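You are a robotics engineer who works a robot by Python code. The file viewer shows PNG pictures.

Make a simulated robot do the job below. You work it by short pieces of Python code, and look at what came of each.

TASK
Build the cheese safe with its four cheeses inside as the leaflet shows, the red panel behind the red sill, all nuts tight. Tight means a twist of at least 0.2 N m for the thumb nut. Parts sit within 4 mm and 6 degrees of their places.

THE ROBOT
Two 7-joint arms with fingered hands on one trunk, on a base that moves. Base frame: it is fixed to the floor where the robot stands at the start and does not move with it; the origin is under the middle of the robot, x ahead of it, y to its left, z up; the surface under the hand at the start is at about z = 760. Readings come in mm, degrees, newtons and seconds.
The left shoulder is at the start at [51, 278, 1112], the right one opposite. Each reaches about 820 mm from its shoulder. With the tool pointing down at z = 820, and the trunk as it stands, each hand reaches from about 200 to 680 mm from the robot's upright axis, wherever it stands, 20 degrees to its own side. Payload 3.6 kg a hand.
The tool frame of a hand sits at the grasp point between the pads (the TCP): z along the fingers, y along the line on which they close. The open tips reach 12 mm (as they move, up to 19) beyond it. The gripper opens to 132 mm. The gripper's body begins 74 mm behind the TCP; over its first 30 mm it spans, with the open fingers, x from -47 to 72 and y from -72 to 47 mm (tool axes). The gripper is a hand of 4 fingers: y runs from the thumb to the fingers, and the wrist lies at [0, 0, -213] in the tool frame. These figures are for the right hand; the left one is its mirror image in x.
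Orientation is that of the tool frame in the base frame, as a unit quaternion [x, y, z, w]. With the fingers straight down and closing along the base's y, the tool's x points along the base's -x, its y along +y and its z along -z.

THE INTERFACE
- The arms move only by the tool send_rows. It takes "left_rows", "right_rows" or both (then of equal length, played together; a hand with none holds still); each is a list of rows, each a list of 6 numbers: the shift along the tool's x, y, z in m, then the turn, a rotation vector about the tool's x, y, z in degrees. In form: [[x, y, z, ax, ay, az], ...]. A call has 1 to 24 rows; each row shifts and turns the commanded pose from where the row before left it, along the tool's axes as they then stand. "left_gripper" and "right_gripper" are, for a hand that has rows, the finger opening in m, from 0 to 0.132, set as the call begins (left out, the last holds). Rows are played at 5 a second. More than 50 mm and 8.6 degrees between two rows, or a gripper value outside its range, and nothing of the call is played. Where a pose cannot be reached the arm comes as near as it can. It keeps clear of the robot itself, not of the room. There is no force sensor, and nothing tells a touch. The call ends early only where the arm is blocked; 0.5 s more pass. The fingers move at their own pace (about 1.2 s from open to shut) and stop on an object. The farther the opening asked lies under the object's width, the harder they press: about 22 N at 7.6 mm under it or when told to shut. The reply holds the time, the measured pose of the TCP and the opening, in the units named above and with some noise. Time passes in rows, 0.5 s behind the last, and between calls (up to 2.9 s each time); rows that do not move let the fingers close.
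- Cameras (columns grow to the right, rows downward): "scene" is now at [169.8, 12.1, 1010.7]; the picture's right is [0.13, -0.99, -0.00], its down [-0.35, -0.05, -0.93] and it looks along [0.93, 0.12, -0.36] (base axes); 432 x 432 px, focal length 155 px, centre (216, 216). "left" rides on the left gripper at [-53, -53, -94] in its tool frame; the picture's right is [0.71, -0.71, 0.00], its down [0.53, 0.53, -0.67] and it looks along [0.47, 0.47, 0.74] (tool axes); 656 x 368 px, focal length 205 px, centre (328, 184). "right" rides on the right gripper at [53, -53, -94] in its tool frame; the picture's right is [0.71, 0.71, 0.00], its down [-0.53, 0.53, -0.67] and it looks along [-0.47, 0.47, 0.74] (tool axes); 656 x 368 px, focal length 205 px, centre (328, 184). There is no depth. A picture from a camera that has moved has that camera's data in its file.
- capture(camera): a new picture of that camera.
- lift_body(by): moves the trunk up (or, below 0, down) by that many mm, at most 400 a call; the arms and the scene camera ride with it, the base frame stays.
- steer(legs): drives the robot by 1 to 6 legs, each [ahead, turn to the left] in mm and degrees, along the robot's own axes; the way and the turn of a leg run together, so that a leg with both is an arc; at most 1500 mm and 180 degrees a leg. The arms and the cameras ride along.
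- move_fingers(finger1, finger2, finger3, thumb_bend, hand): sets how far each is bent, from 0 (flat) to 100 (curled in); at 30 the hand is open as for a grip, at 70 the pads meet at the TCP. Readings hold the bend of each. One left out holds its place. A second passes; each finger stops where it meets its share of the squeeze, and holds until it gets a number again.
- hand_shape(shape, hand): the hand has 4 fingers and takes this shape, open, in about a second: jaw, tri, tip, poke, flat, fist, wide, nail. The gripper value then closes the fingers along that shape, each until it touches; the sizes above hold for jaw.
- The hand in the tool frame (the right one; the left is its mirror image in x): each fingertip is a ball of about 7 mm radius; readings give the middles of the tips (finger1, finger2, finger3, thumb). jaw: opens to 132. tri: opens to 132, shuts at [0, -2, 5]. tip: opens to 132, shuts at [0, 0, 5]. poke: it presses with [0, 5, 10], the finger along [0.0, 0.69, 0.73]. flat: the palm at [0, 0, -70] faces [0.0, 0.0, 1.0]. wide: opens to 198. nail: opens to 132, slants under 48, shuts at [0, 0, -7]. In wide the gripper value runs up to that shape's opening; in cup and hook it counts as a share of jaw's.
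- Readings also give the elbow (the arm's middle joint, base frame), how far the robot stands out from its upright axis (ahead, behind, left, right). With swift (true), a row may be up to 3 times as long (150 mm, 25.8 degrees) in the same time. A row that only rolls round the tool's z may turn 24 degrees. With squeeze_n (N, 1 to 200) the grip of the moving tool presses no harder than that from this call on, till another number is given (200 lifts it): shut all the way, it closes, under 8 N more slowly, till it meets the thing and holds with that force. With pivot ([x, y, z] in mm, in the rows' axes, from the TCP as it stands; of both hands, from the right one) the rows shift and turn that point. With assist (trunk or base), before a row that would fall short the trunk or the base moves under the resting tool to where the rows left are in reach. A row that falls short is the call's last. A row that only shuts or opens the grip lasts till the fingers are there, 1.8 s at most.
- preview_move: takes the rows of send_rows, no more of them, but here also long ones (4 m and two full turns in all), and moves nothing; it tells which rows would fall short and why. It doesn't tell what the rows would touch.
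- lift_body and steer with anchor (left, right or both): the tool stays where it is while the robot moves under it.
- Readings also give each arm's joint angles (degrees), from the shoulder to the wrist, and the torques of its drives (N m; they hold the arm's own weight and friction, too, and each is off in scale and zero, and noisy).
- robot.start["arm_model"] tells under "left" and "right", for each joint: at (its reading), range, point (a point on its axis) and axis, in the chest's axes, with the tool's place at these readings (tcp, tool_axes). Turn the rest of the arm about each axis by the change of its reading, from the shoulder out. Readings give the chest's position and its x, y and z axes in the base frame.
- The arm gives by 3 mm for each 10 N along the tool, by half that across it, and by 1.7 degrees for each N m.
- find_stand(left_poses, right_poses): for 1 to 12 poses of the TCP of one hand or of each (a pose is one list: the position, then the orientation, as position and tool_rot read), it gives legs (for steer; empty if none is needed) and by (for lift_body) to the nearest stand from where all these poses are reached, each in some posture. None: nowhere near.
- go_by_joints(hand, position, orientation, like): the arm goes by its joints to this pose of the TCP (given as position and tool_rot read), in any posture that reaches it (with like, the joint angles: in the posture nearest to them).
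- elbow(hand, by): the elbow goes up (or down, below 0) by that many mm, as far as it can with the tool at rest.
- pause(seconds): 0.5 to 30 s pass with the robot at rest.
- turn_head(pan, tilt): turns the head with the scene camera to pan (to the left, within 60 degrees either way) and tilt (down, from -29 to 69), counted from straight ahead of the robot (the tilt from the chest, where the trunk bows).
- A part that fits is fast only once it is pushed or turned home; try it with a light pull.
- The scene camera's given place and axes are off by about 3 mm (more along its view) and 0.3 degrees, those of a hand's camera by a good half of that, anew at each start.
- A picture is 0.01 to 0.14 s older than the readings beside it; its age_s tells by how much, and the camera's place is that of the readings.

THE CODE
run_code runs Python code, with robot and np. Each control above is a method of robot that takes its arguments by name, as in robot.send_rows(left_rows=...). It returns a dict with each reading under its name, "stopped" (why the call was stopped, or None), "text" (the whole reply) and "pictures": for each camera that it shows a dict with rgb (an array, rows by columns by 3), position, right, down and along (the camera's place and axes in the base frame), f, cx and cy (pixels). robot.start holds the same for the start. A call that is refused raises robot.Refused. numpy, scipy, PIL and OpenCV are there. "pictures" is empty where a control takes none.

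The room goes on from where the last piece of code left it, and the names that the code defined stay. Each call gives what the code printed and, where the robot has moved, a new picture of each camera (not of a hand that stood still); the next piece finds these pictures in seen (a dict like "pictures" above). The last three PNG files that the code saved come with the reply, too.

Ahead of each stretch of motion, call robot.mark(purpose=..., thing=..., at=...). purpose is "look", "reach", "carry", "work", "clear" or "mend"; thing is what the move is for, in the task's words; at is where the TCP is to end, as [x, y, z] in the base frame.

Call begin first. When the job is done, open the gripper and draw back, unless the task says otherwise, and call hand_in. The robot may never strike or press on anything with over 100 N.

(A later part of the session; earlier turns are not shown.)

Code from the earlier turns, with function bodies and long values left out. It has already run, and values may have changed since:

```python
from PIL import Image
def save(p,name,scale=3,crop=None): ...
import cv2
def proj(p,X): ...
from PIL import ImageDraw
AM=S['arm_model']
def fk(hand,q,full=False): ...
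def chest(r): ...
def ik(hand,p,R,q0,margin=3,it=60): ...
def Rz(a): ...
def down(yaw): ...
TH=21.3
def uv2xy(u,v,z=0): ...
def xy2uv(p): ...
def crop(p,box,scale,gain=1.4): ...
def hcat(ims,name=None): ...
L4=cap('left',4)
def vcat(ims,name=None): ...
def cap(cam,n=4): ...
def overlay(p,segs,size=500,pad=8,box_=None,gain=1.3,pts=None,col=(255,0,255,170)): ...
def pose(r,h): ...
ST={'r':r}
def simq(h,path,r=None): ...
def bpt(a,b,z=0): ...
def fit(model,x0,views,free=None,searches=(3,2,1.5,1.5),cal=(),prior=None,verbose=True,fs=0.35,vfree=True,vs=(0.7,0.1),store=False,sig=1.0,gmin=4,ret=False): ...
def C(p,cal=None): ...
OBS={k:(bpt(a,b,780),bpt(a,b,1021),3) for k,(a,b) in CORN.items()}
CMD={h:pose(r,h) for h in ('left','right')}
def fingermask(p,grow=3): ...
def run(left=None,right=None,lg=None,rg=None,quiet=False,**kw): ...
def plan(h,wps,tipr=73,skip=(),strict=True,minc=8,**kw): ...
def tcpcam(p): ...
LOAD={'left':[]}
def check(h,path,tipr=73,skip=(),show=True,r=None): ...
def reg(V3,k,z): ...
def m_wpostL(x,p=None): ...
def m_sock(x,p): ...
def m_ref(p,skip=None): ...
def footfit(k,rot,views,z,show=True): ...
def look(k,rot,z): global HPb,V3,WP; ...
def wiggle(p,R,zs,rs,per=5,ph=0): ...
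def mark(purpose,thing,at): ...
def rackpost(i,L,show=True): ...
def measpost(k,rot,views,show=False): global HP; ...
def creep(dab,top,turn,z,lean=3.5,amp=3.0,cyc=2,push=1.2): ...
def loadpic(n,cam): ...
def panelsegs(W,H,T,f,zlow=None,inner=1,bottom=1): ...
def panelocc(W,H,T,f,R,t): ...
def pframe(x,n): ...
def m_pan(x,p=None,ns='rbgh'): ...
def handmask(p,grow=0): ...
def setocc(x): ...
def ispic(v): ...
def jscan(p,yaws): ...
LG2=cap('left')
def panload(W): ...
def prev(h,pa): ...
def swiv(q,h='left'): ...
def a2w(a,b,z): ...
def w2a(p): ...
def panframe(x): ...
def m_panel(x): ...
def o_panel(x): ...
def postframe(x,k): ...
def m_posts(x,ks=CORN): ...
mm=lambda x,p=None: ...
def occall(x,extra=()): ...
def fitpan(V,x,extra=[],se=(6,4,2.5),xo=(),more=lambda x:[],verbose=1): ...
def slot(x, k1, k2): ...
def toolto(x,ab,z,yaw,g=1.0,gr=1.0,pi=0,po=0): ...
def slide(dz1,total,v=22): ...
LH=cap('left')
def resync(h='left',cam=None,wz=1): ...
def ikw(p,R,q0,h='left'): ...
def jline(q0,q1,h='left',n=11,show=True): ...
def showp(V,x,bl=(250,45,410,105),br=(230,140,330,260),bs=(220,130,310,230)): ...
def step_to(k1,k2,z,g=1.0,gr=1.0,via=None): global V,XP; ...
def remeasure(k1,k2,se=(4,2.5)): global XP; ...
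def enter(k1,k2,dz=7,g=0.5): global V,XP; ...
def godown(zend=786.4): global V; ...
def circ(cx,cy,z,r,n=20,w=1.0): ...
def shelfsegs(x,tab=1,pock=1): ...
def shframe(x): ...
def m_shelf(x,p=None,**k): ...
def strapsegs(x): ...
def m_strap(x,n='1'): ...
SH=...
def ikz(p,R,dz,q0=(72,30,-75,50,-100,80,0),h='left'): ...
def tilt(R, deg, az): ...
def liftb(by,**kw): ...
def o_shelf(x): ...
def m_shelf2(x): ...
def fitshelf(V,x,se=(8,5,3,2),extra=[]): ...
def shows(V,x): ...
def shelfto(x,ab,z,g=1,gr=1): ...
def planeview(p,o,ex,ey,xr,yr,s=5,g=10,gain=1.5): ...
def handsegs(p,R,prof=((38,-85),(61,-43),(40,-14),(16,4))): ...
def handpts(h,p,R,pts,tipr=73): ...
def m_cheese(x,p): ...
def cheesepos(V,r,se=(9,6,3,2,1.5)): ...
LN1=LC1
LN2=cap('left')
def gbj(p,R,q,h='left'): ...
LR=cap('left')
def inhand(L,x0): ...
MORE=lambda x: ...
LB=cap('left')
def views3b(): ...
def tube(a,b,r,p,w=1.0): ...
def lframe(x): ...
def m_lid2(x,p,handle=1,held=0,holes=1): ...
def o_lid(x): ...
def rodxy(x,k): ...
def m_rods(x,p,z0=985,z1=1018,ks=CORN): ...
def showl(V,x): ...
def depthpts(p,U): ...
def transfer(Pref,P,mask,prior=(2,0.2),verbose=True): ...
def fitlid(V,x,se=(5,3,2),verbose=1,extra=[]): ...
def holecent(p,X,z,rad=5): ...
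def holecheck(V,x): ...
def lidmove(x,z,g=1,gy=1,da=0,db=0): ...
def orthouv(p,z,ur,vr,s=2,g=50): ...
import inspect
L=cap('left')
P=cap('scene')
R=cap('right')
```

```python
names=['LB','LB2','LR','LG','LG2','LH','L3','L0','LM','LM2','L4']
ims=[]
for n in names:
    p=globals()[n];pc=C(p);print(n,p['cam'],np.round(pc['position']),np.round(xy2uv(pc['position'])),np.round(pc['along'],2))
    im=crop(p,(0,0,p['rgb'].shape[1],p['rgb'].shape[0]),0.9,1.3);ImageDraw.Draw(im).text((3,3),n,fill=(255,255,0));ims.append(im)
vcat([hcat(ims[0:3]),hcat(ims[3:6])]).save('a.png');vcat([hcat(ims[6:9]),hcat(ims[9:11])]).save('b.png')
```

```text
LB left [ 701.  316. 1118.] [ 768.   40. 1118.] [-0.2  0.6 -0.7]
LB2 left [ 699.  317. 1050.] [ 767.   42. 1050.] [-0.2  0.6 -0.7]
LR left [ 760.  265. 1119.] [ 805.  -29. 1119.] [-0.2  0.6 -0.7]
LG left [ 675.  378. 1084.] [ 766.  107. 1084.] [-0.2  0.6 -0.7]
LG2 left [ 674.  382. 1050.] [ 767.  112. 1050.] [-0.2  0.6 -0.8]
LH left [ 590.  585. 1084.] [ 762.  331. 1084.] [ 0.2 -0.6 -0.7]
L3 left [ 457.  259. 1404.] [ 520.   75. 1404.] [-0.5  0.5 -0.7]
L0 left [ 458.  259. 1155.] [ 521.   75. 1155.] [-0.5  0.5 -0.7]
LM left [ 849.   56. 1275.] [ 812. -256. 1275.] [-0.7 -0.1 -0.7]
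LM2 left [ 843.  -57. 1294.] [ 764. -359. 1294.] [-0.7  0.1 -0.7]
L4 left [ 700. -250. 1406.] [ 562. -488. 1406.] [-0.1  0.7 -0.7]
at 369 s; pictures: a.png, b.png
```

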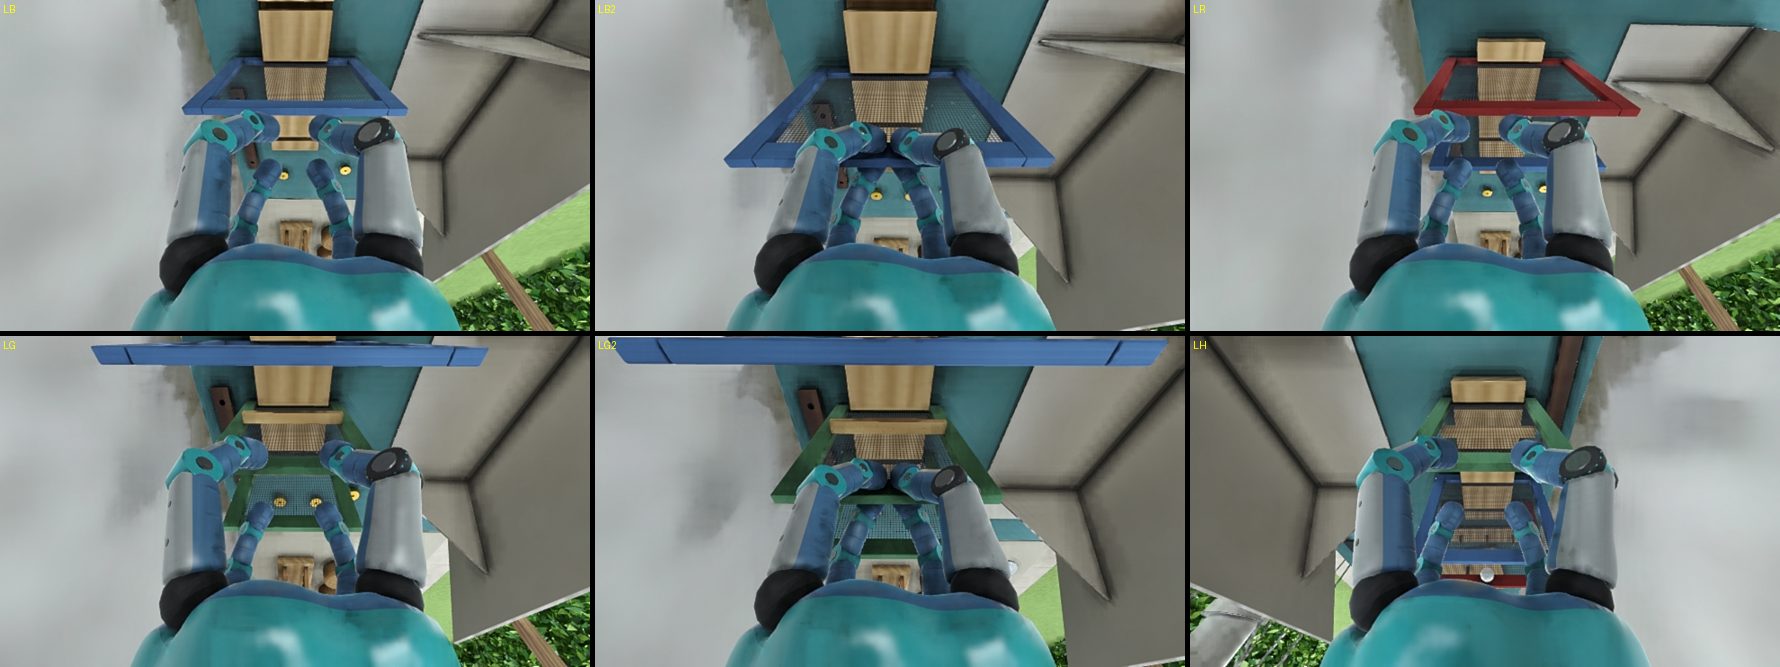

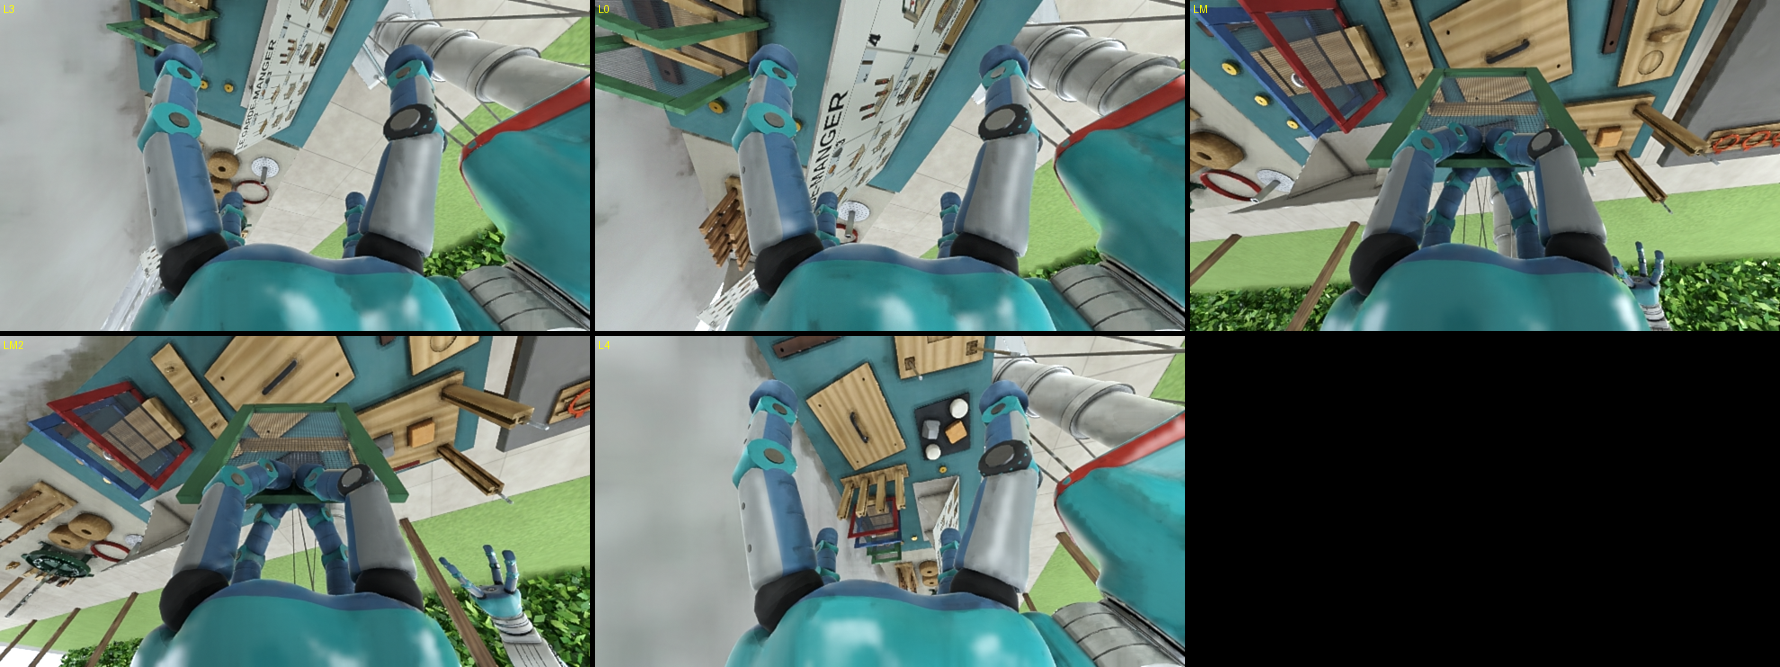

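```python
ims=[]
for n in ['LB','LG','LH','L3','L0','LM']:
    im=orthouv(globals()[n],770,(380,930),(-40,500),1.1,50);ImageDraw.Draw(im).text((30,13),n,fill=(255,0,0));ims.append(im)
vcat([hcat(ims[:3]),hcat(ims[3:])]).save('a.png')
```

```text
at 369 s; pictures: a.png
```

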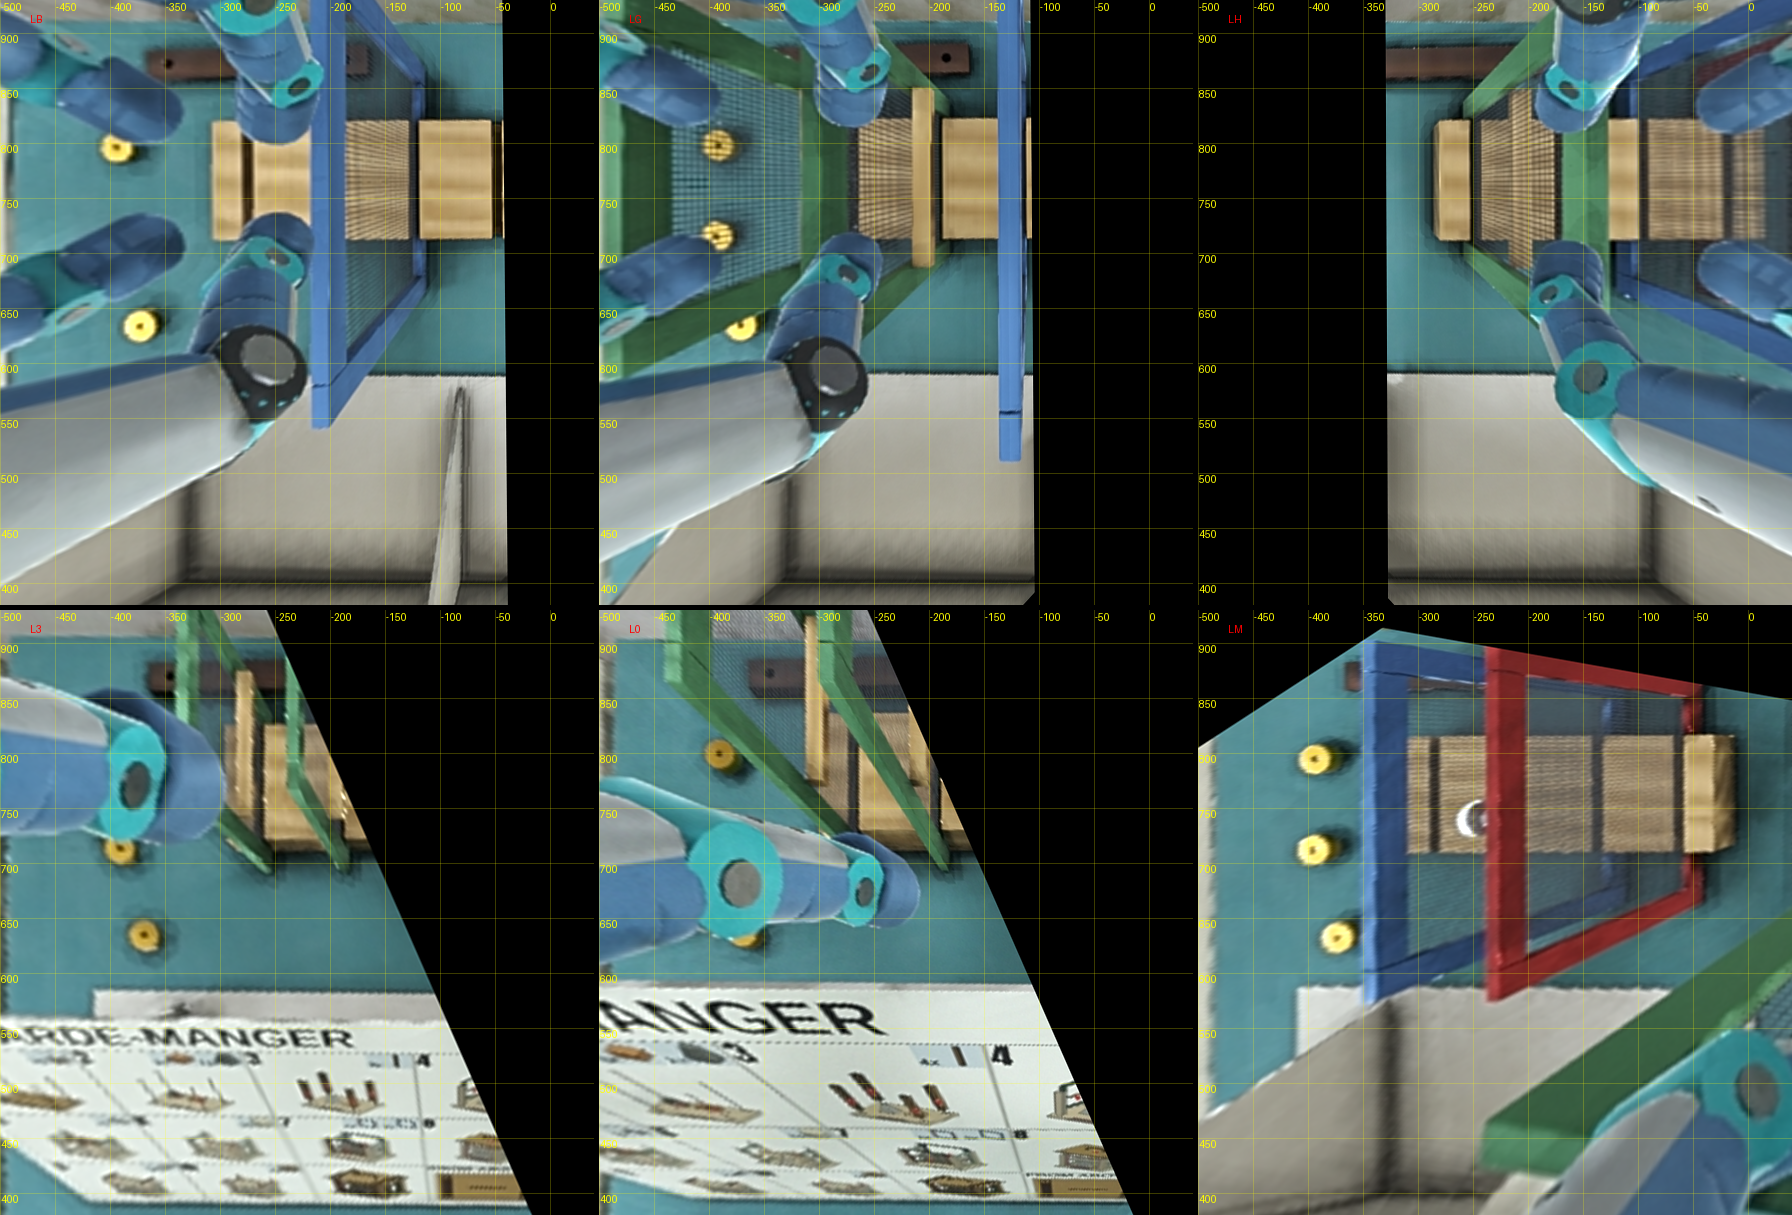

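```python
m=AM['left'];q0=np.zeros(7);p_,R_,pts,axs=fk('left',q0,True)
np.set_printoptions(suppress=True,precision=2)
print(m['range']);print(pts);print(axs);print(p_,R_)
print(ST['r']['text'])
np.set_printoptions(precision=1)
ims=[]
for p in (LN1,LN2):
    u=proj(C(p),np.array([442.5,120,768.]));print(u,C(p)['position']);x,y=int(u[0]),int(u[1]);ims.append(crop(p,(x-35,y-35,x+35,y+35),9,1.2))
hcat(ims).save('a.png')
```

```text
[[-66.0, 170.0], [-23.0, 147.0], [-147.0, 147.0], [2.0, 144.0], [-164.0, 164.0], [-115.0, 115.0], [-172.0, 172.0]]
[[  18.9   214.5     1.5 ]
 [  18.87  282.61    1.47]
 [  18.92  282.67  -92.06]
 [  48.3   282.72 -310.45]
 [  19.18  282.67 -402.64]
 [  19.37  282.74 -598.48]
 [  19.41  282.71 -653.45]]
[[ 0.   -0.96 -0.3 ]
 [ 1.    0.    0.  ]
 [-0.   -0.    1.  ]
 [ 0.   -1.   -0.  ]
 [-0.    0.    1.  ]
 [ 0.   -1.   -0.  ]
 [-0.    0.    1.  ]]
[  19.56  282.75 -811.35] [[-0.  1.  0.]
 [ 1.  0. -0.]
 [-0.  0. -1.]]
clock: 369.4
left_position: [597.9, -331.5, 1022.6]
left_tool_rot: [0.85, 0.527, 0.004, -0.016]
left_finger_gap: 6.7
left_shape: jaw
left_bend: [72.0, 71.0, 71.0, 68.0]
left_fingertips: [[-4.2, -0.3, 3.8], [-0.6, 5.8, 2.9], [6.4, 0.2, 4.4], [-0.1, -6.5, 3.5]]
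left_joint angles: [66.9, 37.9, -73.6, 98.0, -104.2, 85.3, -96.0]
left_joint torques: [13.24, 3.21, 6.96, 1.96, -0.18, 0.09, 0.01]
left_elbow: [673.1, -59.1, 1277.0]
right_position: [391.6, -459.2, 1044.2]
right_tool_rot: [0.11, 0.945, 0.189, 0.245]
right_finger_gap: 131.9
right_shape: jaw
right_bend: [30.0, 30.0, 30.0, 30.0]
right_fingertips: [[72.1, 0.2, 5.0], [0.0, 72.3, 5.0], [-71.4, 0.1, 5.9], [0.6, -72.7, 4.7]]
right_joint angles: [46.9, 54.9, -67.5, 131.2, 52.7, -54.0, -28.9]
right_joint torques: [9.18, 4.99, 4.15, 0.72, -0.08, 0.36, -0.05]
right_elbow: [62.7, -708.3, 1237.2]
left joints allow a turn about the tool's z of: [70.0, -280.0]
trunk travel left (down, up): [-623.0, 53.0]
robot x, y, heading: [181.1, -175.9, -38.1]
stands out: [479.0, 250.0, 452.0, 557.0]
chest position: [180.5, -174.7, 1344.2]
chest axes: [[0.7881, -0.6155, -0.0016], [0.6155, 0.7881, 0.0], [0.0013, -0.001, 1.0]]
head pan, tilt: [24.9, 49.9]
[428.6  71.3] [440.5  -1.2 924.7]
[470.7  83.4] [443.6  -1.6 882.9]
at 369 s; pictures: a.png
```

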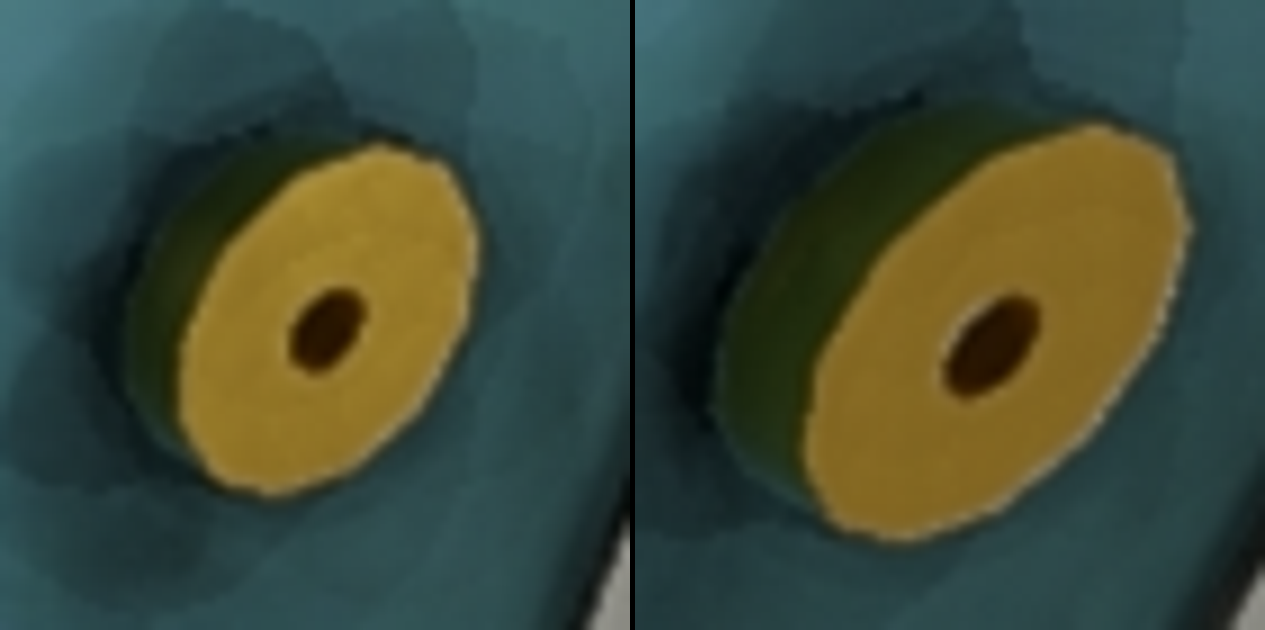

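```python
def rotv(a,th):
    a=np.array(a,float)/np.linalg.norm(a);K=np.array([[0,-a[2],a[1]],[a[2],0,-a[0]],[-a[1],a[0],0]]);th=np.asarray(th,float)[...,None,None]
    return np.eye(3)+np.sin(th)*K+(1-np.cos(th))*(K@K)
_,T0_,PT0,AX0=fk('left',np.zeros(7),True);RG=np.array(AM['left']['range'])
q4g=np.radians(np.linspace(12,144,200));e4=PT0[3]+rotv(AX0[3],q4g)@(PT0[5]-PT0[3])-PT0[1];d4=np.linalg.norm(e4,axis=1)
def aik(p,R,q1s=np.arange(-64,170,3.)):
    # chest frame; returns q (n,7), shoulder, elbow, wrist
    W=p-R[:,2]*213;q1=np.radians(q1s);R1=rotv(AX0[0],q1);Sh=PT0[0]+R1@(PT0[1]-PT0[0]);w=np.einsum('nji,nj->ni',R1,W-Sh);d=np.linalg.norm(w,axis=1)
    q4=np.interp(-d,-d4,q4g);ok=(d<d4[0])&(d>d4[-1]);R4=rotv(AX0[3],q4);e=PT0[3]+R4@(PT0[5]-PT0[3])-PT0[1];c=w[:,0]/e[:,0];ok&=abs(c)<=1
    out=[];Es=[];Ss=[]
    for sg in (1,-1):
        q3=sg*np.arccos(np.clip(c,-1,1));ey=e[:,0]*np.sin(q3);q2=np.arctan2(w[:,2],w[:,1])-np.arctan2(e[:,2],ey);q2=(q2+np.pi)%(2*np.pi)-np.pi
        R3=R1@rotv([1,0,0],q2)@rotv([0,0,1],q3);El=Sh+R3@(PT0[3]-PT0[1]);Rw=np.swapaxes(R3@R4,1,2)@R@T0_.T
        for s6 in (1,-1):
            b=s6*np.arccos(np.clip(Rw[:,2,2],-1,1));q5=np.arctan2(s6*Rw[:,1,2],s6*Rw[:,0,2]);q7=np.arctan2(s6*Rw[:,2,1],-s6*Rw[:,2,0])
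            out.append(np.degrees(np.c_[q1,q2,q3,q4,q5,-b,q7])[ok]);Es.append(El[ok]);Ss.append(Sh[ok])
    q=np.concatenate(out);E=np.concatenate(Es);Sh=np.concatenate(Ss);mg=np.minimum(q-RG[:,0],RG[:,1]-q)[:,:6].min(1) if len(q) else np.zeros(0);k=mg>0
    return q[k],Sh[k],E[k],W,mg[k]
cp,cR=chest(ST['r']);pp,RR=pose(ST['r'],'left');q,Sh,E,W,mg=aik(cR.T@(pp-cp),cR.T@RR,np.array([66.9]));print(q)
def dleaf(X):
    # X (...,3) in uvz; distance to the prism that holds leaflet, gussets and foot
    poly=np.array([[390,762],[543,1027],[590,762.]]);P2=X[...,[0,2]];d=np.full(X.shape[:-1],1e9);ins=np.ones(X.shape[:-1],bool)
    for i in range(3):
        a,b=poly[i],poly[(i+1)%3];t=np.clip(((P2-a)@(b-a))/((b-a)@(b-a)),0,1);d=np.minimum(d,np.linalg.norm(P2-a-t[...,None]*(b-a),axis=-1));ins&=((b-a)[0]*(P2[...,1]-a[1])-(b-a)[1]*(P2[...,0]-a[0]))<0
    d=np.where(ins,-d,d);dv=np.maximum(np.maximum(-X[...,1],X[...,1]-414),0)
    return np.where(dv>0,np.hypot(np.maximum(d,0),dv),d)
def evalT(st,dz,p,Ruv):
    c=np.array([st[0],st[1],1344+dz]);Rc=Rz(st[2]);q,Sh,E,W,mg=aik(Rc.T@(p-c),Rc.T@Ruv)
    if not len(q):return None
    Sh=c+Sh@Rc.T;E=c+E@Rc.T;W=c+Rc@W;f=np.linspace(0,1,7)[None,:,None]
    cl=np.minimum((dleaf(W+(E-W)[:,None]*f)-(50+10*f[...,0])).min(1),(dleaf(E[:,None]+(Sh-E)[:,None]*f)-62).min(1))
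    cl=np.minimum(cl,(dleaf(np.array([p-Ruv[:,2]*z for z in (36,100,155)]))-np.array([55,46,46])).min())
    cl=np.minimum(cl,E[:,2]-60-830)
    return q,E,mg,cl
TG={'s2':(872,265,766),'n2':(635,371,774),'n3':(714,393,774),'n4':(797,393,774),'FL':(363,-413,1020),'BL':(523,-420,1020),'BR':(513,-640,1020),'FR':(354,-633,1020)}
def bestT(st,k,dzs,tilts):
    p=np.array(TG[k],float);best=(-99,)
    sh=np.array(st[:2])+(Rz(st[2])@[19,283,0])[:2];az=np.degrees(np.arctan2(p[1]-sh[1],p[0]-sh[0]))
    for dz in dzs:
        for t in tilts:
            Ruv=tilt(down(0),t,az);o=evalT(st,dz,p,Ruv)
            if o is None:continue
            q,E,mg,cl=o;sc=np.minimum(np.minimum(np.minimum(mg*2,cl),(q[:,3]-20)*1.5),40)-t*.5;i=sc.argmax()
            if sc[i]>best[0]:best=(round(sc[i]),dz,t,round(cl[i]),np.round(q[i,:6]).astype(int).tolist())
    return best
print(tilt(down(0),10,0)[:,2])
for hd,ua in ((-59.4,105),(-75,120),(-90,150)):
    for vs in (-100,-60,-20,30,80,130):
        va=vs-(Rz(hd)@[19,283,0])[1];st=(ua,va,hd)
        print(hd,'shoulder',round(ua+(Rz(hd)@[19,283,0])[0]),vs,{k:bestT(st,k,(0,-70,-140,-210,-280),(0,8,15) if k[0] in 'sn' else (0,))[:3] for k in TG})
```

```text
[[  66.9   38.   -73.8   97.9   75.8  -84.9   83.7]
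 [  66.9   38.   -73.8   97.9 -104.2   84.9  -96.3]]
[ 0.2  0.  -1. ]
-59.4 shoulder 358 -100 {'s2': (0, -210, 15), 'n2': (-2, -140, 0), 'n3': (25, -210, 15), 'n4': (-99,), 'FL': (37, -280, 0), 'BL': (40, 0, 0), 'BR': (40, 0, 0), 'FR': (40, 0, 0)}
-59.4 shoulder 358 -60 {'s2': (30, -210, 15), 'n2': (-2, -70, 0), 'n3': (36, -210, 8), 'n4': (6, -210, 15), 'FL': (40, 0, 0), 'BL': (40, 0, 0), 'BR': (35, -140, 0), 'FR': (40, 0, 0)}
-59.4 shoulder 358 -20 {'s2': (32, -280, 15), 'n2': (-2, 0, 0), 'n3': (40, -210, 0), 'n4': (32, -210, 15), 'FL': (40, 0, 0), 'BL': (40, 0, 0), 'BR': (-99,), 'FR': (19, -140, 0)}
-59.4 shoulder 358 30 {'s2': (36, -210, 8), 'n2': (-2, 0, 0), 'n3': (40, -140, 0), 'n4': (36, -210, 8), 'FL': (40, 0, 0), 'BL': (40, 0, 0), 'BR': (-99,), 'FR': (-99,)}
-59.4 shoulder 358 80 {'s2': (40, -210, 0), 'n2': (-2, 0, 0), 'n3': (40, -70, 0), 'n4': (40, -210, 0), 'FL': (40, 0, 0), 'BL': (40, 0, 0), 'BR': (-99,), 'FR': (-99,)}
-59.4 shoulder 358 130 {'s2': (40, -210, 0), 'n2': (-2, 0, 0), 'n3': (40, 0, 0), 'n4': (40, -140, 0), 'FL': (40, 0, 0), 'BL': (40, 0, 0), 'BR': (-99,), 'FR': (-99,)}
-75 shoulder 398 -100 {'s2': (32, -210, 15), 'n2': (-2, -70, 0), 'n3': (32, -210, 15), 'n4': (7, -210, 15), 'FL': (38, -280, 0), 'BL': (40, 0, 0), 'BR': (40, 0, 0), 'FR': (40, 0, 0)}
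-75 shoulder 398 -60 {'s2': (36, -210, 8), 'n2': (-2, -70, 0), 'n3': (36, -210, 0), 'n4': (32, -210, 15), 'FL': (40, 0, 0), 'BL': (40, 0, 0), 'BR': (40, -70, 0), 'FR': (40, 0, 0)}
-75 shoulder 398 -20 {'s2': (40, -210, 0), 'n2': (-2, 0, 0), 'n3': (40, -140, 0), 'n4': (36, -210, 8), 'FL': (40, 0, 0), 'BL': (40, 0, 0), 'BR': (-99,), 'FR': (17, -140, 0)}
-75 shoulder 398 30 {'s2': (40, -210, 0), 'n2': (-2, 0, 0), 'n3': (40, -70, 0), 'n4': (40, -210, 0), 'FL': (40, 0, 0), 'BL': (40, 0, 0), 'BR': (-99,), 'FR': (-99,)}
-75 shoulder 398 80 {'s2': (40, -140, 0), 'n2': (-2, 0, 0), 'n3': (40, 0, 0), 'n4': (40, -140, 0), 'FL': (40, 0, 0), 'BL': (40, 0, 0), 'BR': (-99,), 'FR': (-99,)}
-75 shoulder 398 130 {'s2': (40, -140, 0), 'n2': (-2, 0, 0), 'n3': (40, 0, 0), 'n4': (40, -70, 0), 'FL': (40, 0, 0), 'BL': (40, 0, 0), 'BR': (-99,), 'FR': (-99,)}
-90 shoulder 433 -100 {'s2': (36, -210, 8), 'n2': (-2, -70, 0), 'n3': (36, -140, 8), 'n4': (20, -210, 15), 'FL': (40, -280, 0), 'BL': (40, 0, 0), 'BR': (40, 0, 0), 'FR': (40, 0, 0)}
-90 shoulder 433 -60 {'s2': (40, -210, 0), 'n2': (-2, 0, 0), 'n3': (40, -140, 0), 'n4': (32, -140, 15), 'FL': (40, 0, 0), 'BL': (40, 0, 0), 'BR': (40, -70, 0), 'FR': (40, 0, 0)}
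-90 shoulder 433 -20 {'s2': (40, -140, 0), 'n2': (-2, 0, 0), 'n3': (40, -70, 0), 'n4': (36, -140, 8), 'FL': (40, 0, 0), 'BL': (40, 0, 0), 'BR': (-99,), 'FR': (10, -140, 0)}
-90 shoulder 433 30 {'s2': (40, -140, 0), 'n2': (-2, 0, 0), 'n3': (40, -70, 0), 'n4': (40, -140, 0), 'FL': (40, 0, 0), 'BL': (40, 0, 0), 'BR': (-99,), 'FR': (-99,)}
-90 shoulder 433 80 {'s2': (40, -70, 0), 'n2': (-2, 0, 0), 'n3': (40, 0, 0), 'n4': (40, -70, 0), 'FL': (40, 0, 0), 'BL': (40, 0, 0), 'BR': (-99,), 'FR': (-99,)}
-90 shoulder 433 130 {'s2': (40, -70, 0), 'n2': (-2, 0, 0), 'n3': (40, 0, 0), 'n4': (40, 0, 0), 'FL': (40, 0, 0), 'BL': (40, 0, 0), 'BR': (-99,), 'FR': (-99,)}
at 369 s; pictures: none, as the robot has not moved
```

```python
def dleaf(X):
    P2=X[...,[0,2]]
    def sd(a,b):
        a=np.array(a,float);b=np.array(b,float);t=np.clip(((P2-a)@(b-a))/((b-a)@(b-a)),0,1);return np.linalg.norm(P2-a-t[...,None]*(b-a),axis=-1)
    dv=np.maximum(np.maximum(-X[...,1],X[...,1]-414),0)
    d=np.hypot(np.minimum(sd((390,762),(543,1027)),sd((390,763),(590,763))),dv)
    ins=(P2[...,0]>390+(P2[...,1]-762)*153/265)&(P2[...,0]<590-(P2[...,1]-762)*47/265)
    g=np.where(ins,0,sd((590,762),(543,1027)))
    for vg in (82,330):d=np.minimum(d,np.hypot(g,X[...,1]-vg))
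    return d
def bestT(st,k,dzs,tilts,low=True):
    p=np.array(TG[k],float);best=(-99,0,0,0,0)
    sh=np.array(st[:2])+(Rz(st[2])@[19,283,0])[:2];az=np.degrees(np.arctan2(p[1]-sh[1],p[0]-sh[0]))
    for dz in dzs:
        for t in tilts:
            Ruv=tilt(down(0),t,az);o=evalT(st,dz,p,Ruv)
            if o is None:continue
            q,E,mg,cl=o;sc=np.minimum(np.minimum(np.minimum(mg*2,cl+15),(q[:,3]-20)*1.5),40)-t*.5
            sc=np.where((q[:,1]<97)&(q[:,5]>0),sc,-99);i=sc.argmax()
            if sc[i]>best[0]:best=(round(sc[i]),dz,t,round(cl[i]),np.round(q[i,:6]).astype(int).tolist())
    return best
for hd,ua in ((-59.4,105),(-70,115),(-80,130),(-90,150)):
    for vs in (-60,-30,30,100):
        va=vs-(Rz(hd)@[19,283,0])[1];st=(ua,va,hd)
        print(hd,'shoulder',round(ua+(Rz(hd)@[19,283,0])[0]),vs)
        for k in ('s2','n2','n3','n4','BR'):print('     ',k,bestT(st,k,(0,-50,-100,-150,-200,-250),(0,8,15) if k[0] in 'sn' else (0,)))
```

```text
-59.4 shoulder 358 -60
      s2 (32, -250, 15, 31, [-46, 96, -26, 49, -30, 39])
      n2 (25, -200, 0, 10, [-52, 95, -69, 66, 44, 44])
      n3 (36, -200, 8, 44, [-46, 91, -66, 50, 28, 41])
      n4 (20, -250, 15, 12, [-34, 93, -78, 38, 26, 45])
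      BR (35, -150, 0, 212, [95, 24, -86, 43, -76, 86])
-59.4 shoulder 358 -30
      s2 (33, -250, 8, 22, [-31, 97, -41, 45, -25, 48])
      n2 (25, -150, 0, 10, [-52, 91, -58, 68, 33, 34])
      n3 (40, -200, 0, 48, [-43, 91, -66, 47, 22, 51])
      n4 (29, -200, 15, 51, [-22, 92, -88, 44, 28, 37])
      BR (-99, 0, 0, 0, 0)
-59.4 shoulder 358 30
      s2 (36, -200, 8, 37, [-34, 85, -9, 52, -68, 50])
      n2 (25, -100, 0, 10, [-52, 87, -45, 75, 12, 20])
      n3 (40, -100, 0, 49, [-46, 75, -24, 48, -35, 41])
      n4 (36, -200, 8, 73, [-46, 94, -41, 52, -8, 38])
      BR (-99, 0, 0, 0, 0)
-59.4 shoulder 358 100
      s2 (40, -200, 0, 33, [-19, 86, -19, 51, -67, 60])
      n2 (25, -250, 0, 10, [98, 91, 134, 103, 76, 42])
      n3 (40, -50, 0, 57, [-40, 71, -22, 56, -57, 35])
      n4 (40, -150, 0, 66, [-40, 81, -16, 49, -50, 50])
      BR (-99, 0, 0, 0, 0)
-70 shoulder 387 -60
      s2 (32, -200, 15, 72, [-46, 94, -52, 56, 11, 27])
      n2 (25, -250, 0, 10, [-52, 96, -92, 78, 69, 56])
      n3 (38, -200, 0, 45, [-46, 82, -89, 45, 53, 58])
      n4 (31, -250, 15, 23, [-46, 93, -86, 52, 55, 44])
      BR (40, -100, 0, 230, [80, 30, -65, 47, -98, 91])
-70 shoulder 387 -30
      s2 (36, -200, 8, 70, [-46, 93, -45, 52, -2, 37])
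      n2 (25, -200, 0, 10, [-52, 95, -82, 82, 68, 45])
      n3 (40, -150, 0, 74, [-46, 81, -76, 49, 42, 47])
      n4 (36, -250, 8, 25, [-46, 94, -83, 51, 48, 51])
      BR (-6, -150, 0, 188, [95, 2, 98, 16, 99, 93])
-70 shoulder 387 30
      s2 (40, -200, 0, 66, [-46, 91, -30, 51, -23, 47])
      n2 (25, -150, 0, 10, [-52, 95, -70, 89, 71, 31])
      n3 (40, -100, 0, 78, [-46, 81, -62, 59, 28, 33])
      n4 (40, -200, 0, 65, [-46, 91, -67, 50, 27, 49])
      BR (-99, 0, 0, 0, 0)
-70 shoulder 387 100
      s2 (40, -150, 0, 33, [-37, 65, 18, 55, -94, 65])
      n2 (25, -100, 0, 10, [-52, 92, -55, 95, 79, 15])
      n3 (40, 0, 0, 26, [-43, 38, 26, 51, -104, 52])
      n4 (40, -100, 0, 28, [-46, 51, 30, 51, -98, 63])
      BR (-99, 0, 0, 0, 0)
-80 shoulder 412 -60
      s2 (36, -200, 8, 65, [-46, 91, -73, 56, 41, 39])
      n2 (25, -250, 0, 10, [-52, 87, -103, 83, 81, 63])
      n3 (40, -200, 0, 40, [-46, 77, -106, 55, 76, 63])
      n4 (32, -200, 15, 51, [-46, 82, -95, 55, 73, 43])
      BR (40, -50, 0, 263, [83, 38, -92, 46, -76, 75])
-80 shoulder 412 -30
      s2 (40, -200, 0, 61, [-46, 89, -67, 49, 28, 49])
      n2 (25, -250, 0, 10, [-52, 92, -100, 91, 82, 59])
      n3 (40, -150, 0, 78, [-46, 77, -94, 57, 68, 52])
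      n4 (36, -200, 8, 53, [-46, 84, -93, 54, 65, 49])
      BR (7, -150, 0, 175, [92, 6, 92, 25, 105, 95])
-80 shoulder 412 30
      s2 (40, -150, 0, 105, [-46, 87, -49, 54, 3, 38])
      n2 (25, -200, 0, 10, [-52, 95, -87, 100, 86, 46])
      n3 (40, -50, 0, 78, [-46, 69, -68, 54, 44, 33])
      n4 (40, -150, 0, 96, [-46, 81, -78, 52, 45, 47])
      BR (-99, 0, 0, 0, 0)
-80 shoulder 412 100
      s2 (40, -100, 0, 88, [-46, 60, 12, 55, -85, 53])
      n2 (25, -150, 0, 10, [-52, 96, -72, 107, 98, 32])
      n3 (40, 0, 0, 78, [-46, 65, -49, 59, 12, 19])
      n4 (40, -50, 0, 39, [-46, 37, 42, 47, -108, 61])
      BR (-99, 0, 0, 0, 0)
-90 shoulder 433 -60
      s2 (40, -200, 0, 56, [-46, 83, -91, 51, 58, 56])
      n2 (25, -200, 0, 10, [-52, 73, -105, 82, 92, 64])
      n3 (40, -150, 0, 61, [-46, 62, -114, 52, 90, 65])
      n4 (36, -200, 8, 34, [-46, 70, -115, 51, 88, 61])
      BR (40, -50, 0, 254, [77, 0, 82, 48, 117, 93])
-90 shoulder 433 -30
      s2 (40, -150, 0, 96, [-46, 80, -77, 50, 45, 46])
      n2 (25, -250, 0, 10, [-52, 82, -109, 94, 91, 68])
      n3 (40, -100, 0, 78, [-46, 62, -100, 53, 81, 54])
      n4 (40, -200, 0, 34, [-46, 70, -115, 48, 82, 68])
      BR (12, -150, 0, 164, [89, 12, 89, 28, 107, 96])
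-90 shoulder 433 30
      s2 (40, -100, 0, 139, [-46, 78, -58, 53, 21, 35])
      n2 (25, -250, 0, 10, [-52, 92, -102, 108, 91, 61])
      n3 (40, -50, 0, 78, [-46, 65, -83, 60, 73, 38])
      n4 (40, -100, 0, 122, [-46, 69, -86, 49, 60, 47])
      BR (-99, 0, 0, 0, 0)
-90 shoulder 433 100
      s2 (40, -50, 0, 92, [-46, 44, 26, 51, -99, 55])
      n2 (25, -200, 0, 10, [-52, 96, -87, 116, 101, 47])
      n3 (40, 0, 0, 78, [-46, 64, -65, 64, 62, 22])
      n4 (40, -50, 0, 157, [-46, 70, -67, 56, 43, 31])
      BR (-99, 0, 0, 0, 0)
at 369 s; pictures: none, as the robot has not moved
```

```python
pics={k:v for k,v in globals().items() if isinstance(v,dict) and 'rgb' in v and 'position' in v}
print(len(pics))
def wallview(p,u0):
    o=uv2xy(u0,0,0);ev_=uv2xy(0,1,0);return planeview(p,o,-ev_,np.array([0,0,1.]),(-600,600),(600,1200),0.7,100,1.0)
sel=[P,LB,LH,L4,LR,LG2]
ims=[]
for p in sel:
    im=wallview(p,950);a=np.asarray(im).astype(float);a=np.clip((a-110)*2.2,0,255).astype(np.uint8);ims.append(Image.fromarray(a))
vcat([hcat(ims[:2]),hcat(ims[2:4]),hcat(ims[4:])]).save('a.png')
```

```text
73
at 369 s; pictures: a.png
```

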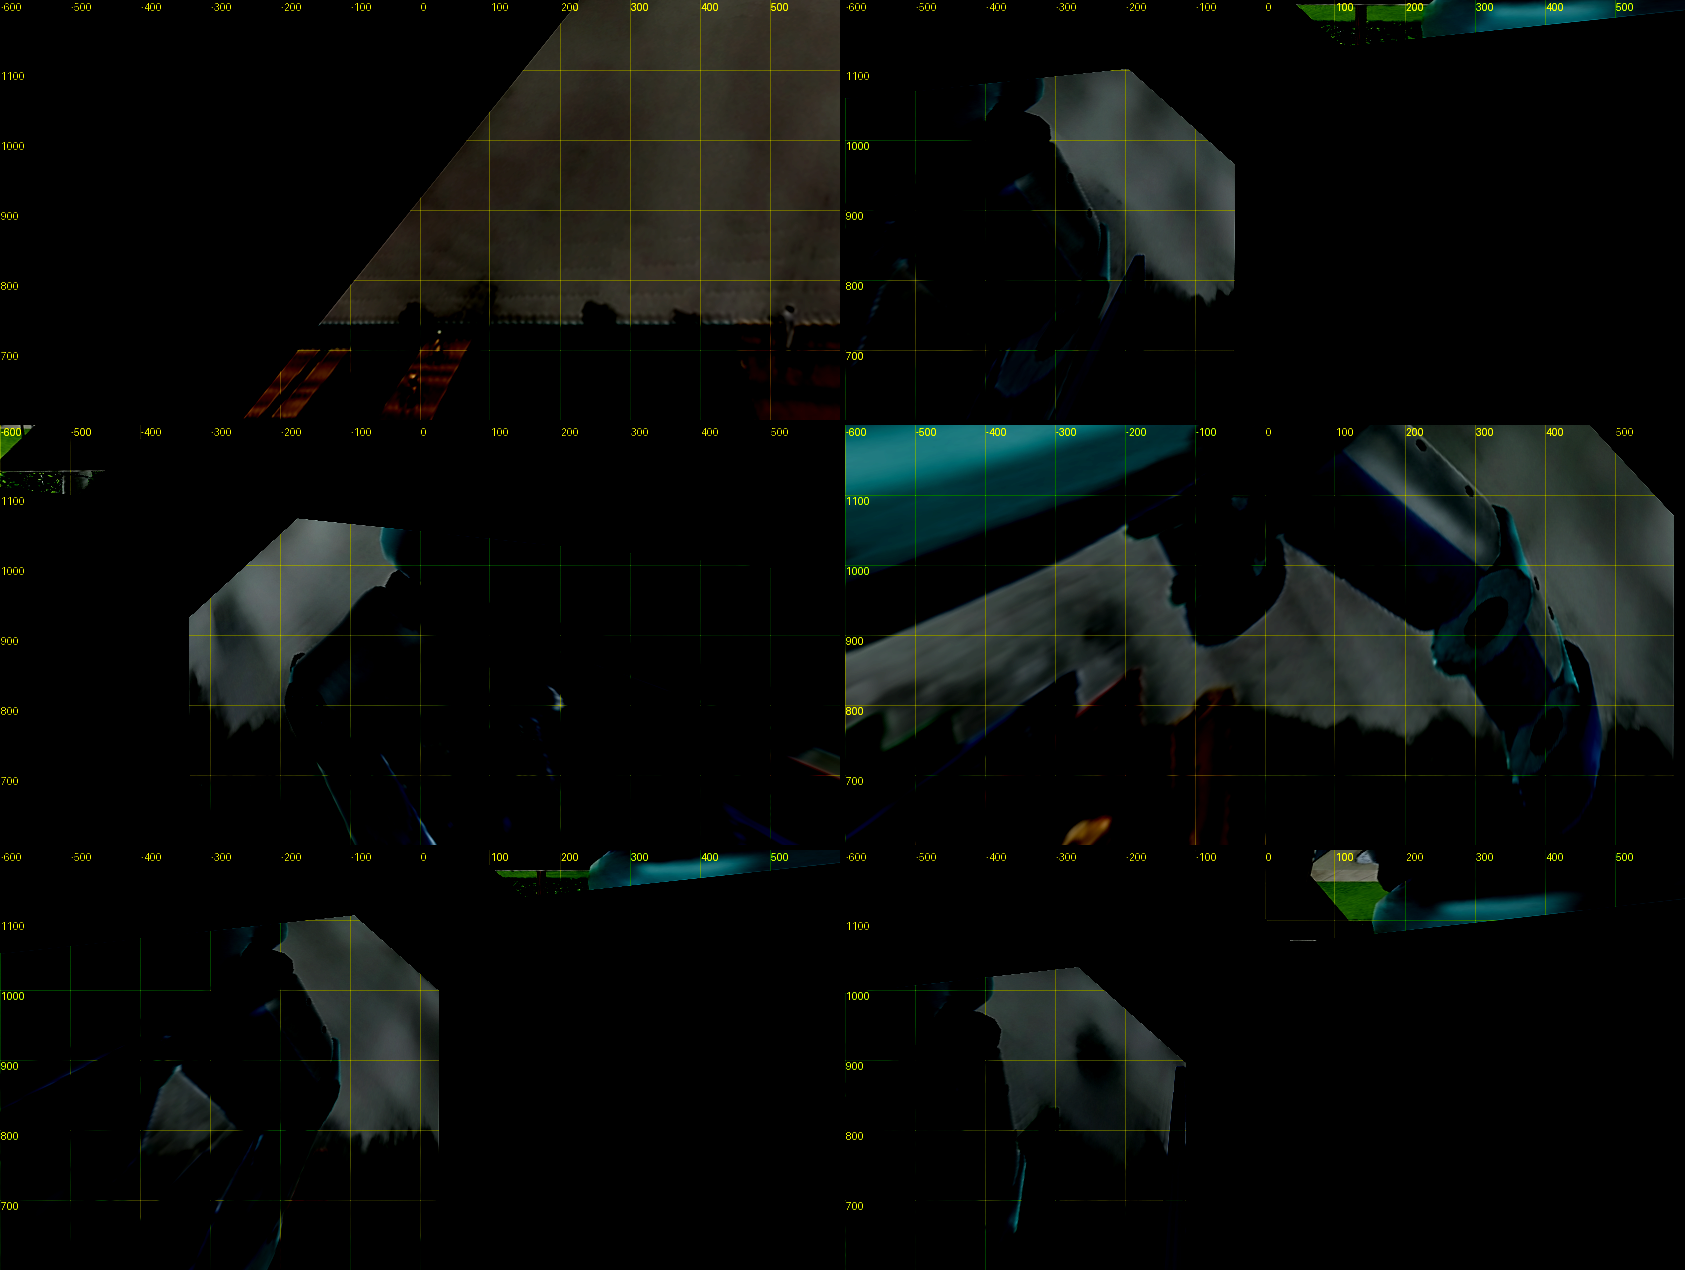

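```python
for k in list(OBS):
    if k not in ('FL','BL','BR','FR','leaftop','leafside','postFL','postBL','postBR','postFR'):del OBS[k]
cs=[(-110,140),(110,140),(110,-140),(-110,-140)]
for i in range(4):OBS['lid%d'%i]=(bpt(*cs[i],988),bpt(*cs[(i+1)%4],988),6)
OBS['handle']=(bpt(0,-45,1033),bpt(0,45,1033),7)
LOAD['left']=[]
print(SH)
K1=np.array([SH['kx1'],SH['ky1'],0]);e1=np.r_[np.cos(np.radians(SH['ka1'])),np.sin(np.radians(SH['ka1'])),0]
G1=K1-30*e1;Rk=down(SH['ka1']-135)
print(G1,xy2uv(G1))
p0=CMD['left'][0]
pa=plan('left',[(p0+[0,0,55],Rk,25),(np.r_[bpt(130,20,0)[:2],1078],Rk),(np.r_[G1[:2],1020],Rk)],tipr=34,skip=('handle',),strict=False)
print(check('left',pa[3:],34))
q=simq('left',pa)[-1][0]
def fake(q,dz=0,st=None):
    r=dict(ST['r']);r['left_joint angles']=list(q)
    if st is None:r['chest position']=list(np.array(r['chest position'])+[0,0,dz])
    else:
        r['chest position']=list(uv2xy(st[0],st[1],1344.2+dz));r['chest axes']=Rz(st[2]+TH).T.tolist()
    return r
for dz in (-200,-220):
    check('left',[(np.r_[G1[:2],z],Rk) for z in np.linspace(1020+dz,772,5)],34,r=fake(q,dz))
```

```text
{'sx': 868.3709121656029, 'sy': -340.2979385064045, 'sz': 770.5349833783811, 'sa': 23.616056015522325, 'sL': 208.97364382604582, 'sW': 128.05981846807006, 'st': 9.0, 'th': 44.24791291578621, 'tt': 13.500696769104245, 'tw': 48.6226192912509, 'sp': 59.74195332431106, 'sr': 27.53630997885177, 'kx1': 905.9145390703601, 'ky1': -213.86248040702955, 'ka1': 21.28079263578513, 'kz': 772.903090972339, 'kt': 8.0, 'kL': 200.3117171234164, 'kW': 26.133190091152425, 'kp': 79.91230006954272, 'kr': 4.0}
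[ 878.  -224.8    0. ] [ 736.3 -528.3    0. ]
left 11 rows; ik err 0.1 end q [  65.6   46.8  -68.    50.2  -95.4   78.6 -150.5] elbow [ 685.8  -16.6 1292.7] near {}
left 8 rows; ik err 0.1 end q [  65.7   46.8  -68.2   50.2  -95.2   78.5 -150.5] elbow [ 685.9  -16.6 1293. ] near {'handle': (31, 'tip', 0)}
{'handle': (31, 'tip', 0)}
left 5 rows; ik err 0.3 end q [  62.9   41.7  -68.7   42.4  -96.1   73.9 -154.2] elbow [ 676.6  -33.8 1067.6] near {}
left 5 rows; ik err 0.1 end q [  64.    44.1  -68.5   46.2  -95.9   75.9 -152.4] elbow [ 681.1  -25.3 1058.2] near {}
at 369 s; pictures: scene
```

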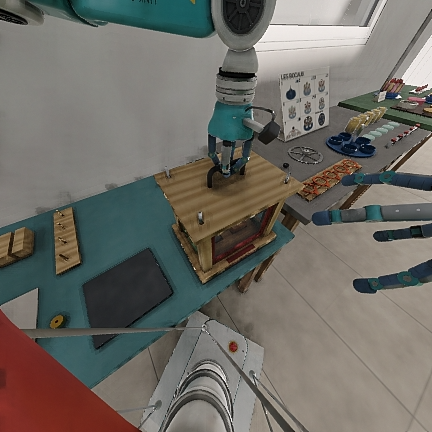

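```python
mark('clear','lid',p0+[0,0,55])
r=run([CMD['left']],lg=60,squeeze_n=200,quiet=True);print(r['left_finger_gap'],r['left_fingertips'])
assert r['left_finger_gap']>50
mark('reach','strap',np.r_[G1[:2],774])
pa=plan('left',[(p0+[0,0,57],Rk,25,20),(np.r_[bpt(130,20,0)[:2],1078],Rk),(np.r_[G1[:2],1025],Rk)],tipr=37,skip=('handle',))
r=run(pa)
La=cap('left');crop(La,(0,0,656,368),2,1.2).save('a.png')
```

```text
59.2 [[-35.9, -0.2, 5.0], [0.4, 35.9, 5.4], [36.0, 0.4, 5.1], [0.1, -36.1, 4.1]]
left 12 rows; ik err 0.1 end q [  66.    47.2  -68.    50.8  -95.2   79.  -150.3] elbow [ 686.5  -15.3 1295.3] near {}
t=373.3 left pos [ 877.  -226.6 1025.7] yaw -113.67 err [-1.  -1.8  0.7] [0.35, 0.09, 0.05] gap 59.3 stopped None
   q [66.0, 47.9, -68.3, 52.6, -95.1, 79.4, -149.1] elbow [688.0, -9.2, 1297.0] chest [180.6, -174.7, 1344.2] tq [15.17, 6.51, 5.59, 1.41, -0.24, -0.02, 0.07]
at 373 s; pictures: scene, left, a.png
```

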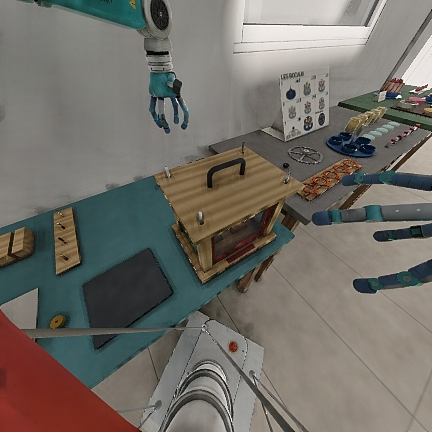

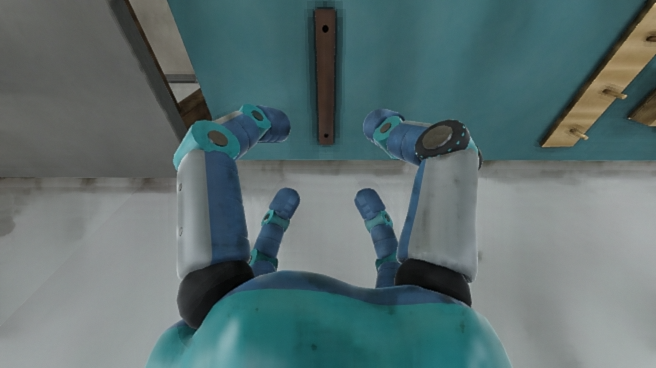

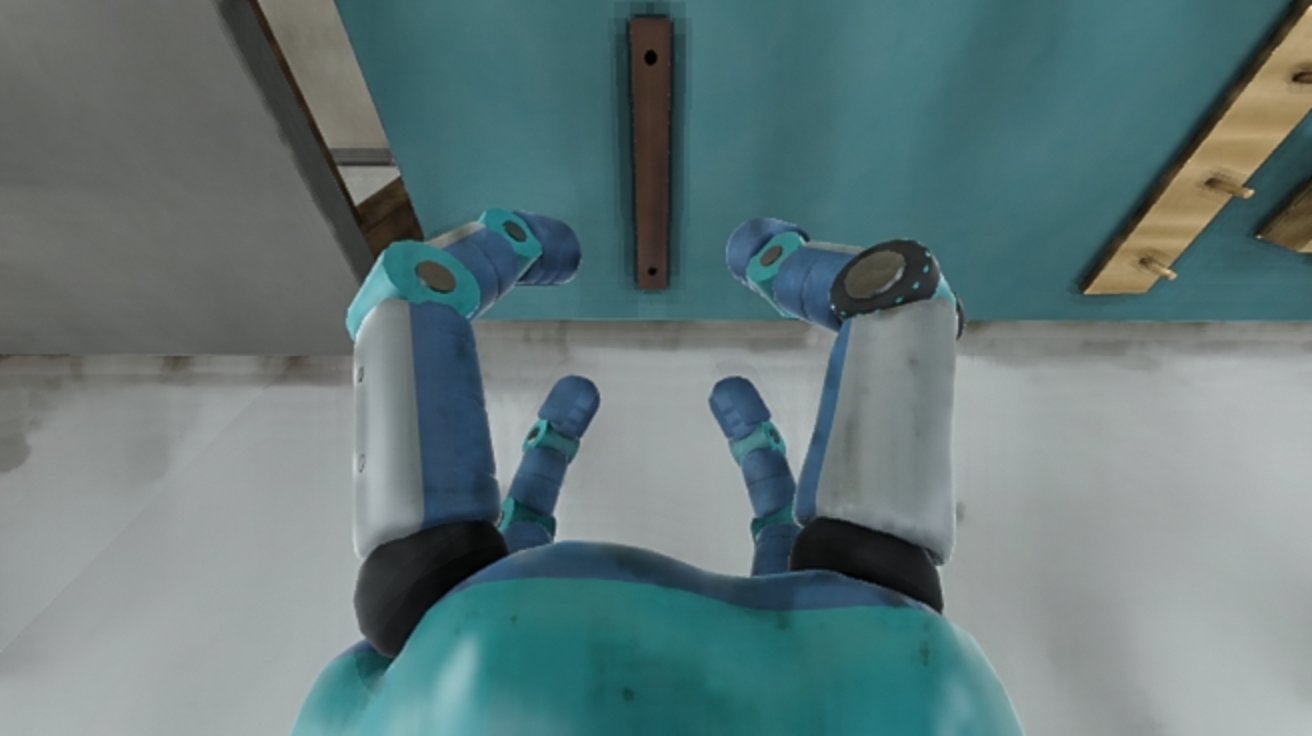

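```python
Plid=cap('scene');Rlid=cap('right')
r=liftb(-225)
Lb=cap('left');Lb['mask']=fingermask(Lb,4)
OCC=[]
La['mask']=fingermask(La,4)
KX=fit(lambda x,p:m_strap(x),SH,[La,Lb],['kx1','ky1','ka1','kz','kW','kL','kp','kr'],searches=(4,2,1.5,1.5),prior={'kz':2,'kL':1,'kp':1,'kW':1,'kr':1})
print(tcpcam(Lb)[0])
hcat([overlay(Lb,m_strap(KX),800,30),crop(Lb,(228,0,428,260),3.3,1.4)]).save('a.png')
```

```text
None [] chest [187.5, -179.5, 1122.6] [0.0307, -0.0239, 0.9992] 376.5
left [ 878.7 -224.3  800.6] moved [   1.7    2.3 -225.1] rot err [0.2 0.1 0.1] [68.2, 50.8, -71.2, 56.2, -92.9, 77.6, -147.3]
right [ 391.4 -459.7  820.4] moved [  -0.3   -0.5 -223.8] rot err [-0.3 -0.1  0.2] [46.9, 55.3, -66.4, 132.6, 51.2, -55.0, -28.4]
(model, x0, views, free=None, searches=(3, 2, 1.5, 1.5), cal=(), prior=None, verbose=True, fs=0.35, vfree=True, vs=(0.7, 0.1), store=False, sig=1.0, gmin=4, ret=False)
kx1=905.79(0.72), ky1=-214.82(0.62), ka1=21.30(0.13), kz=772.44(0.90), kW=28.62(0.22), kL=200.61(0.86), kp=79.36(0.53), kr=3.88(0.41)
  res [(217, 0.27), (351, 0.21)]
[ 877.9 -224.2  798.9]
at 377 s; pictures: scene, right, left, a.png
```

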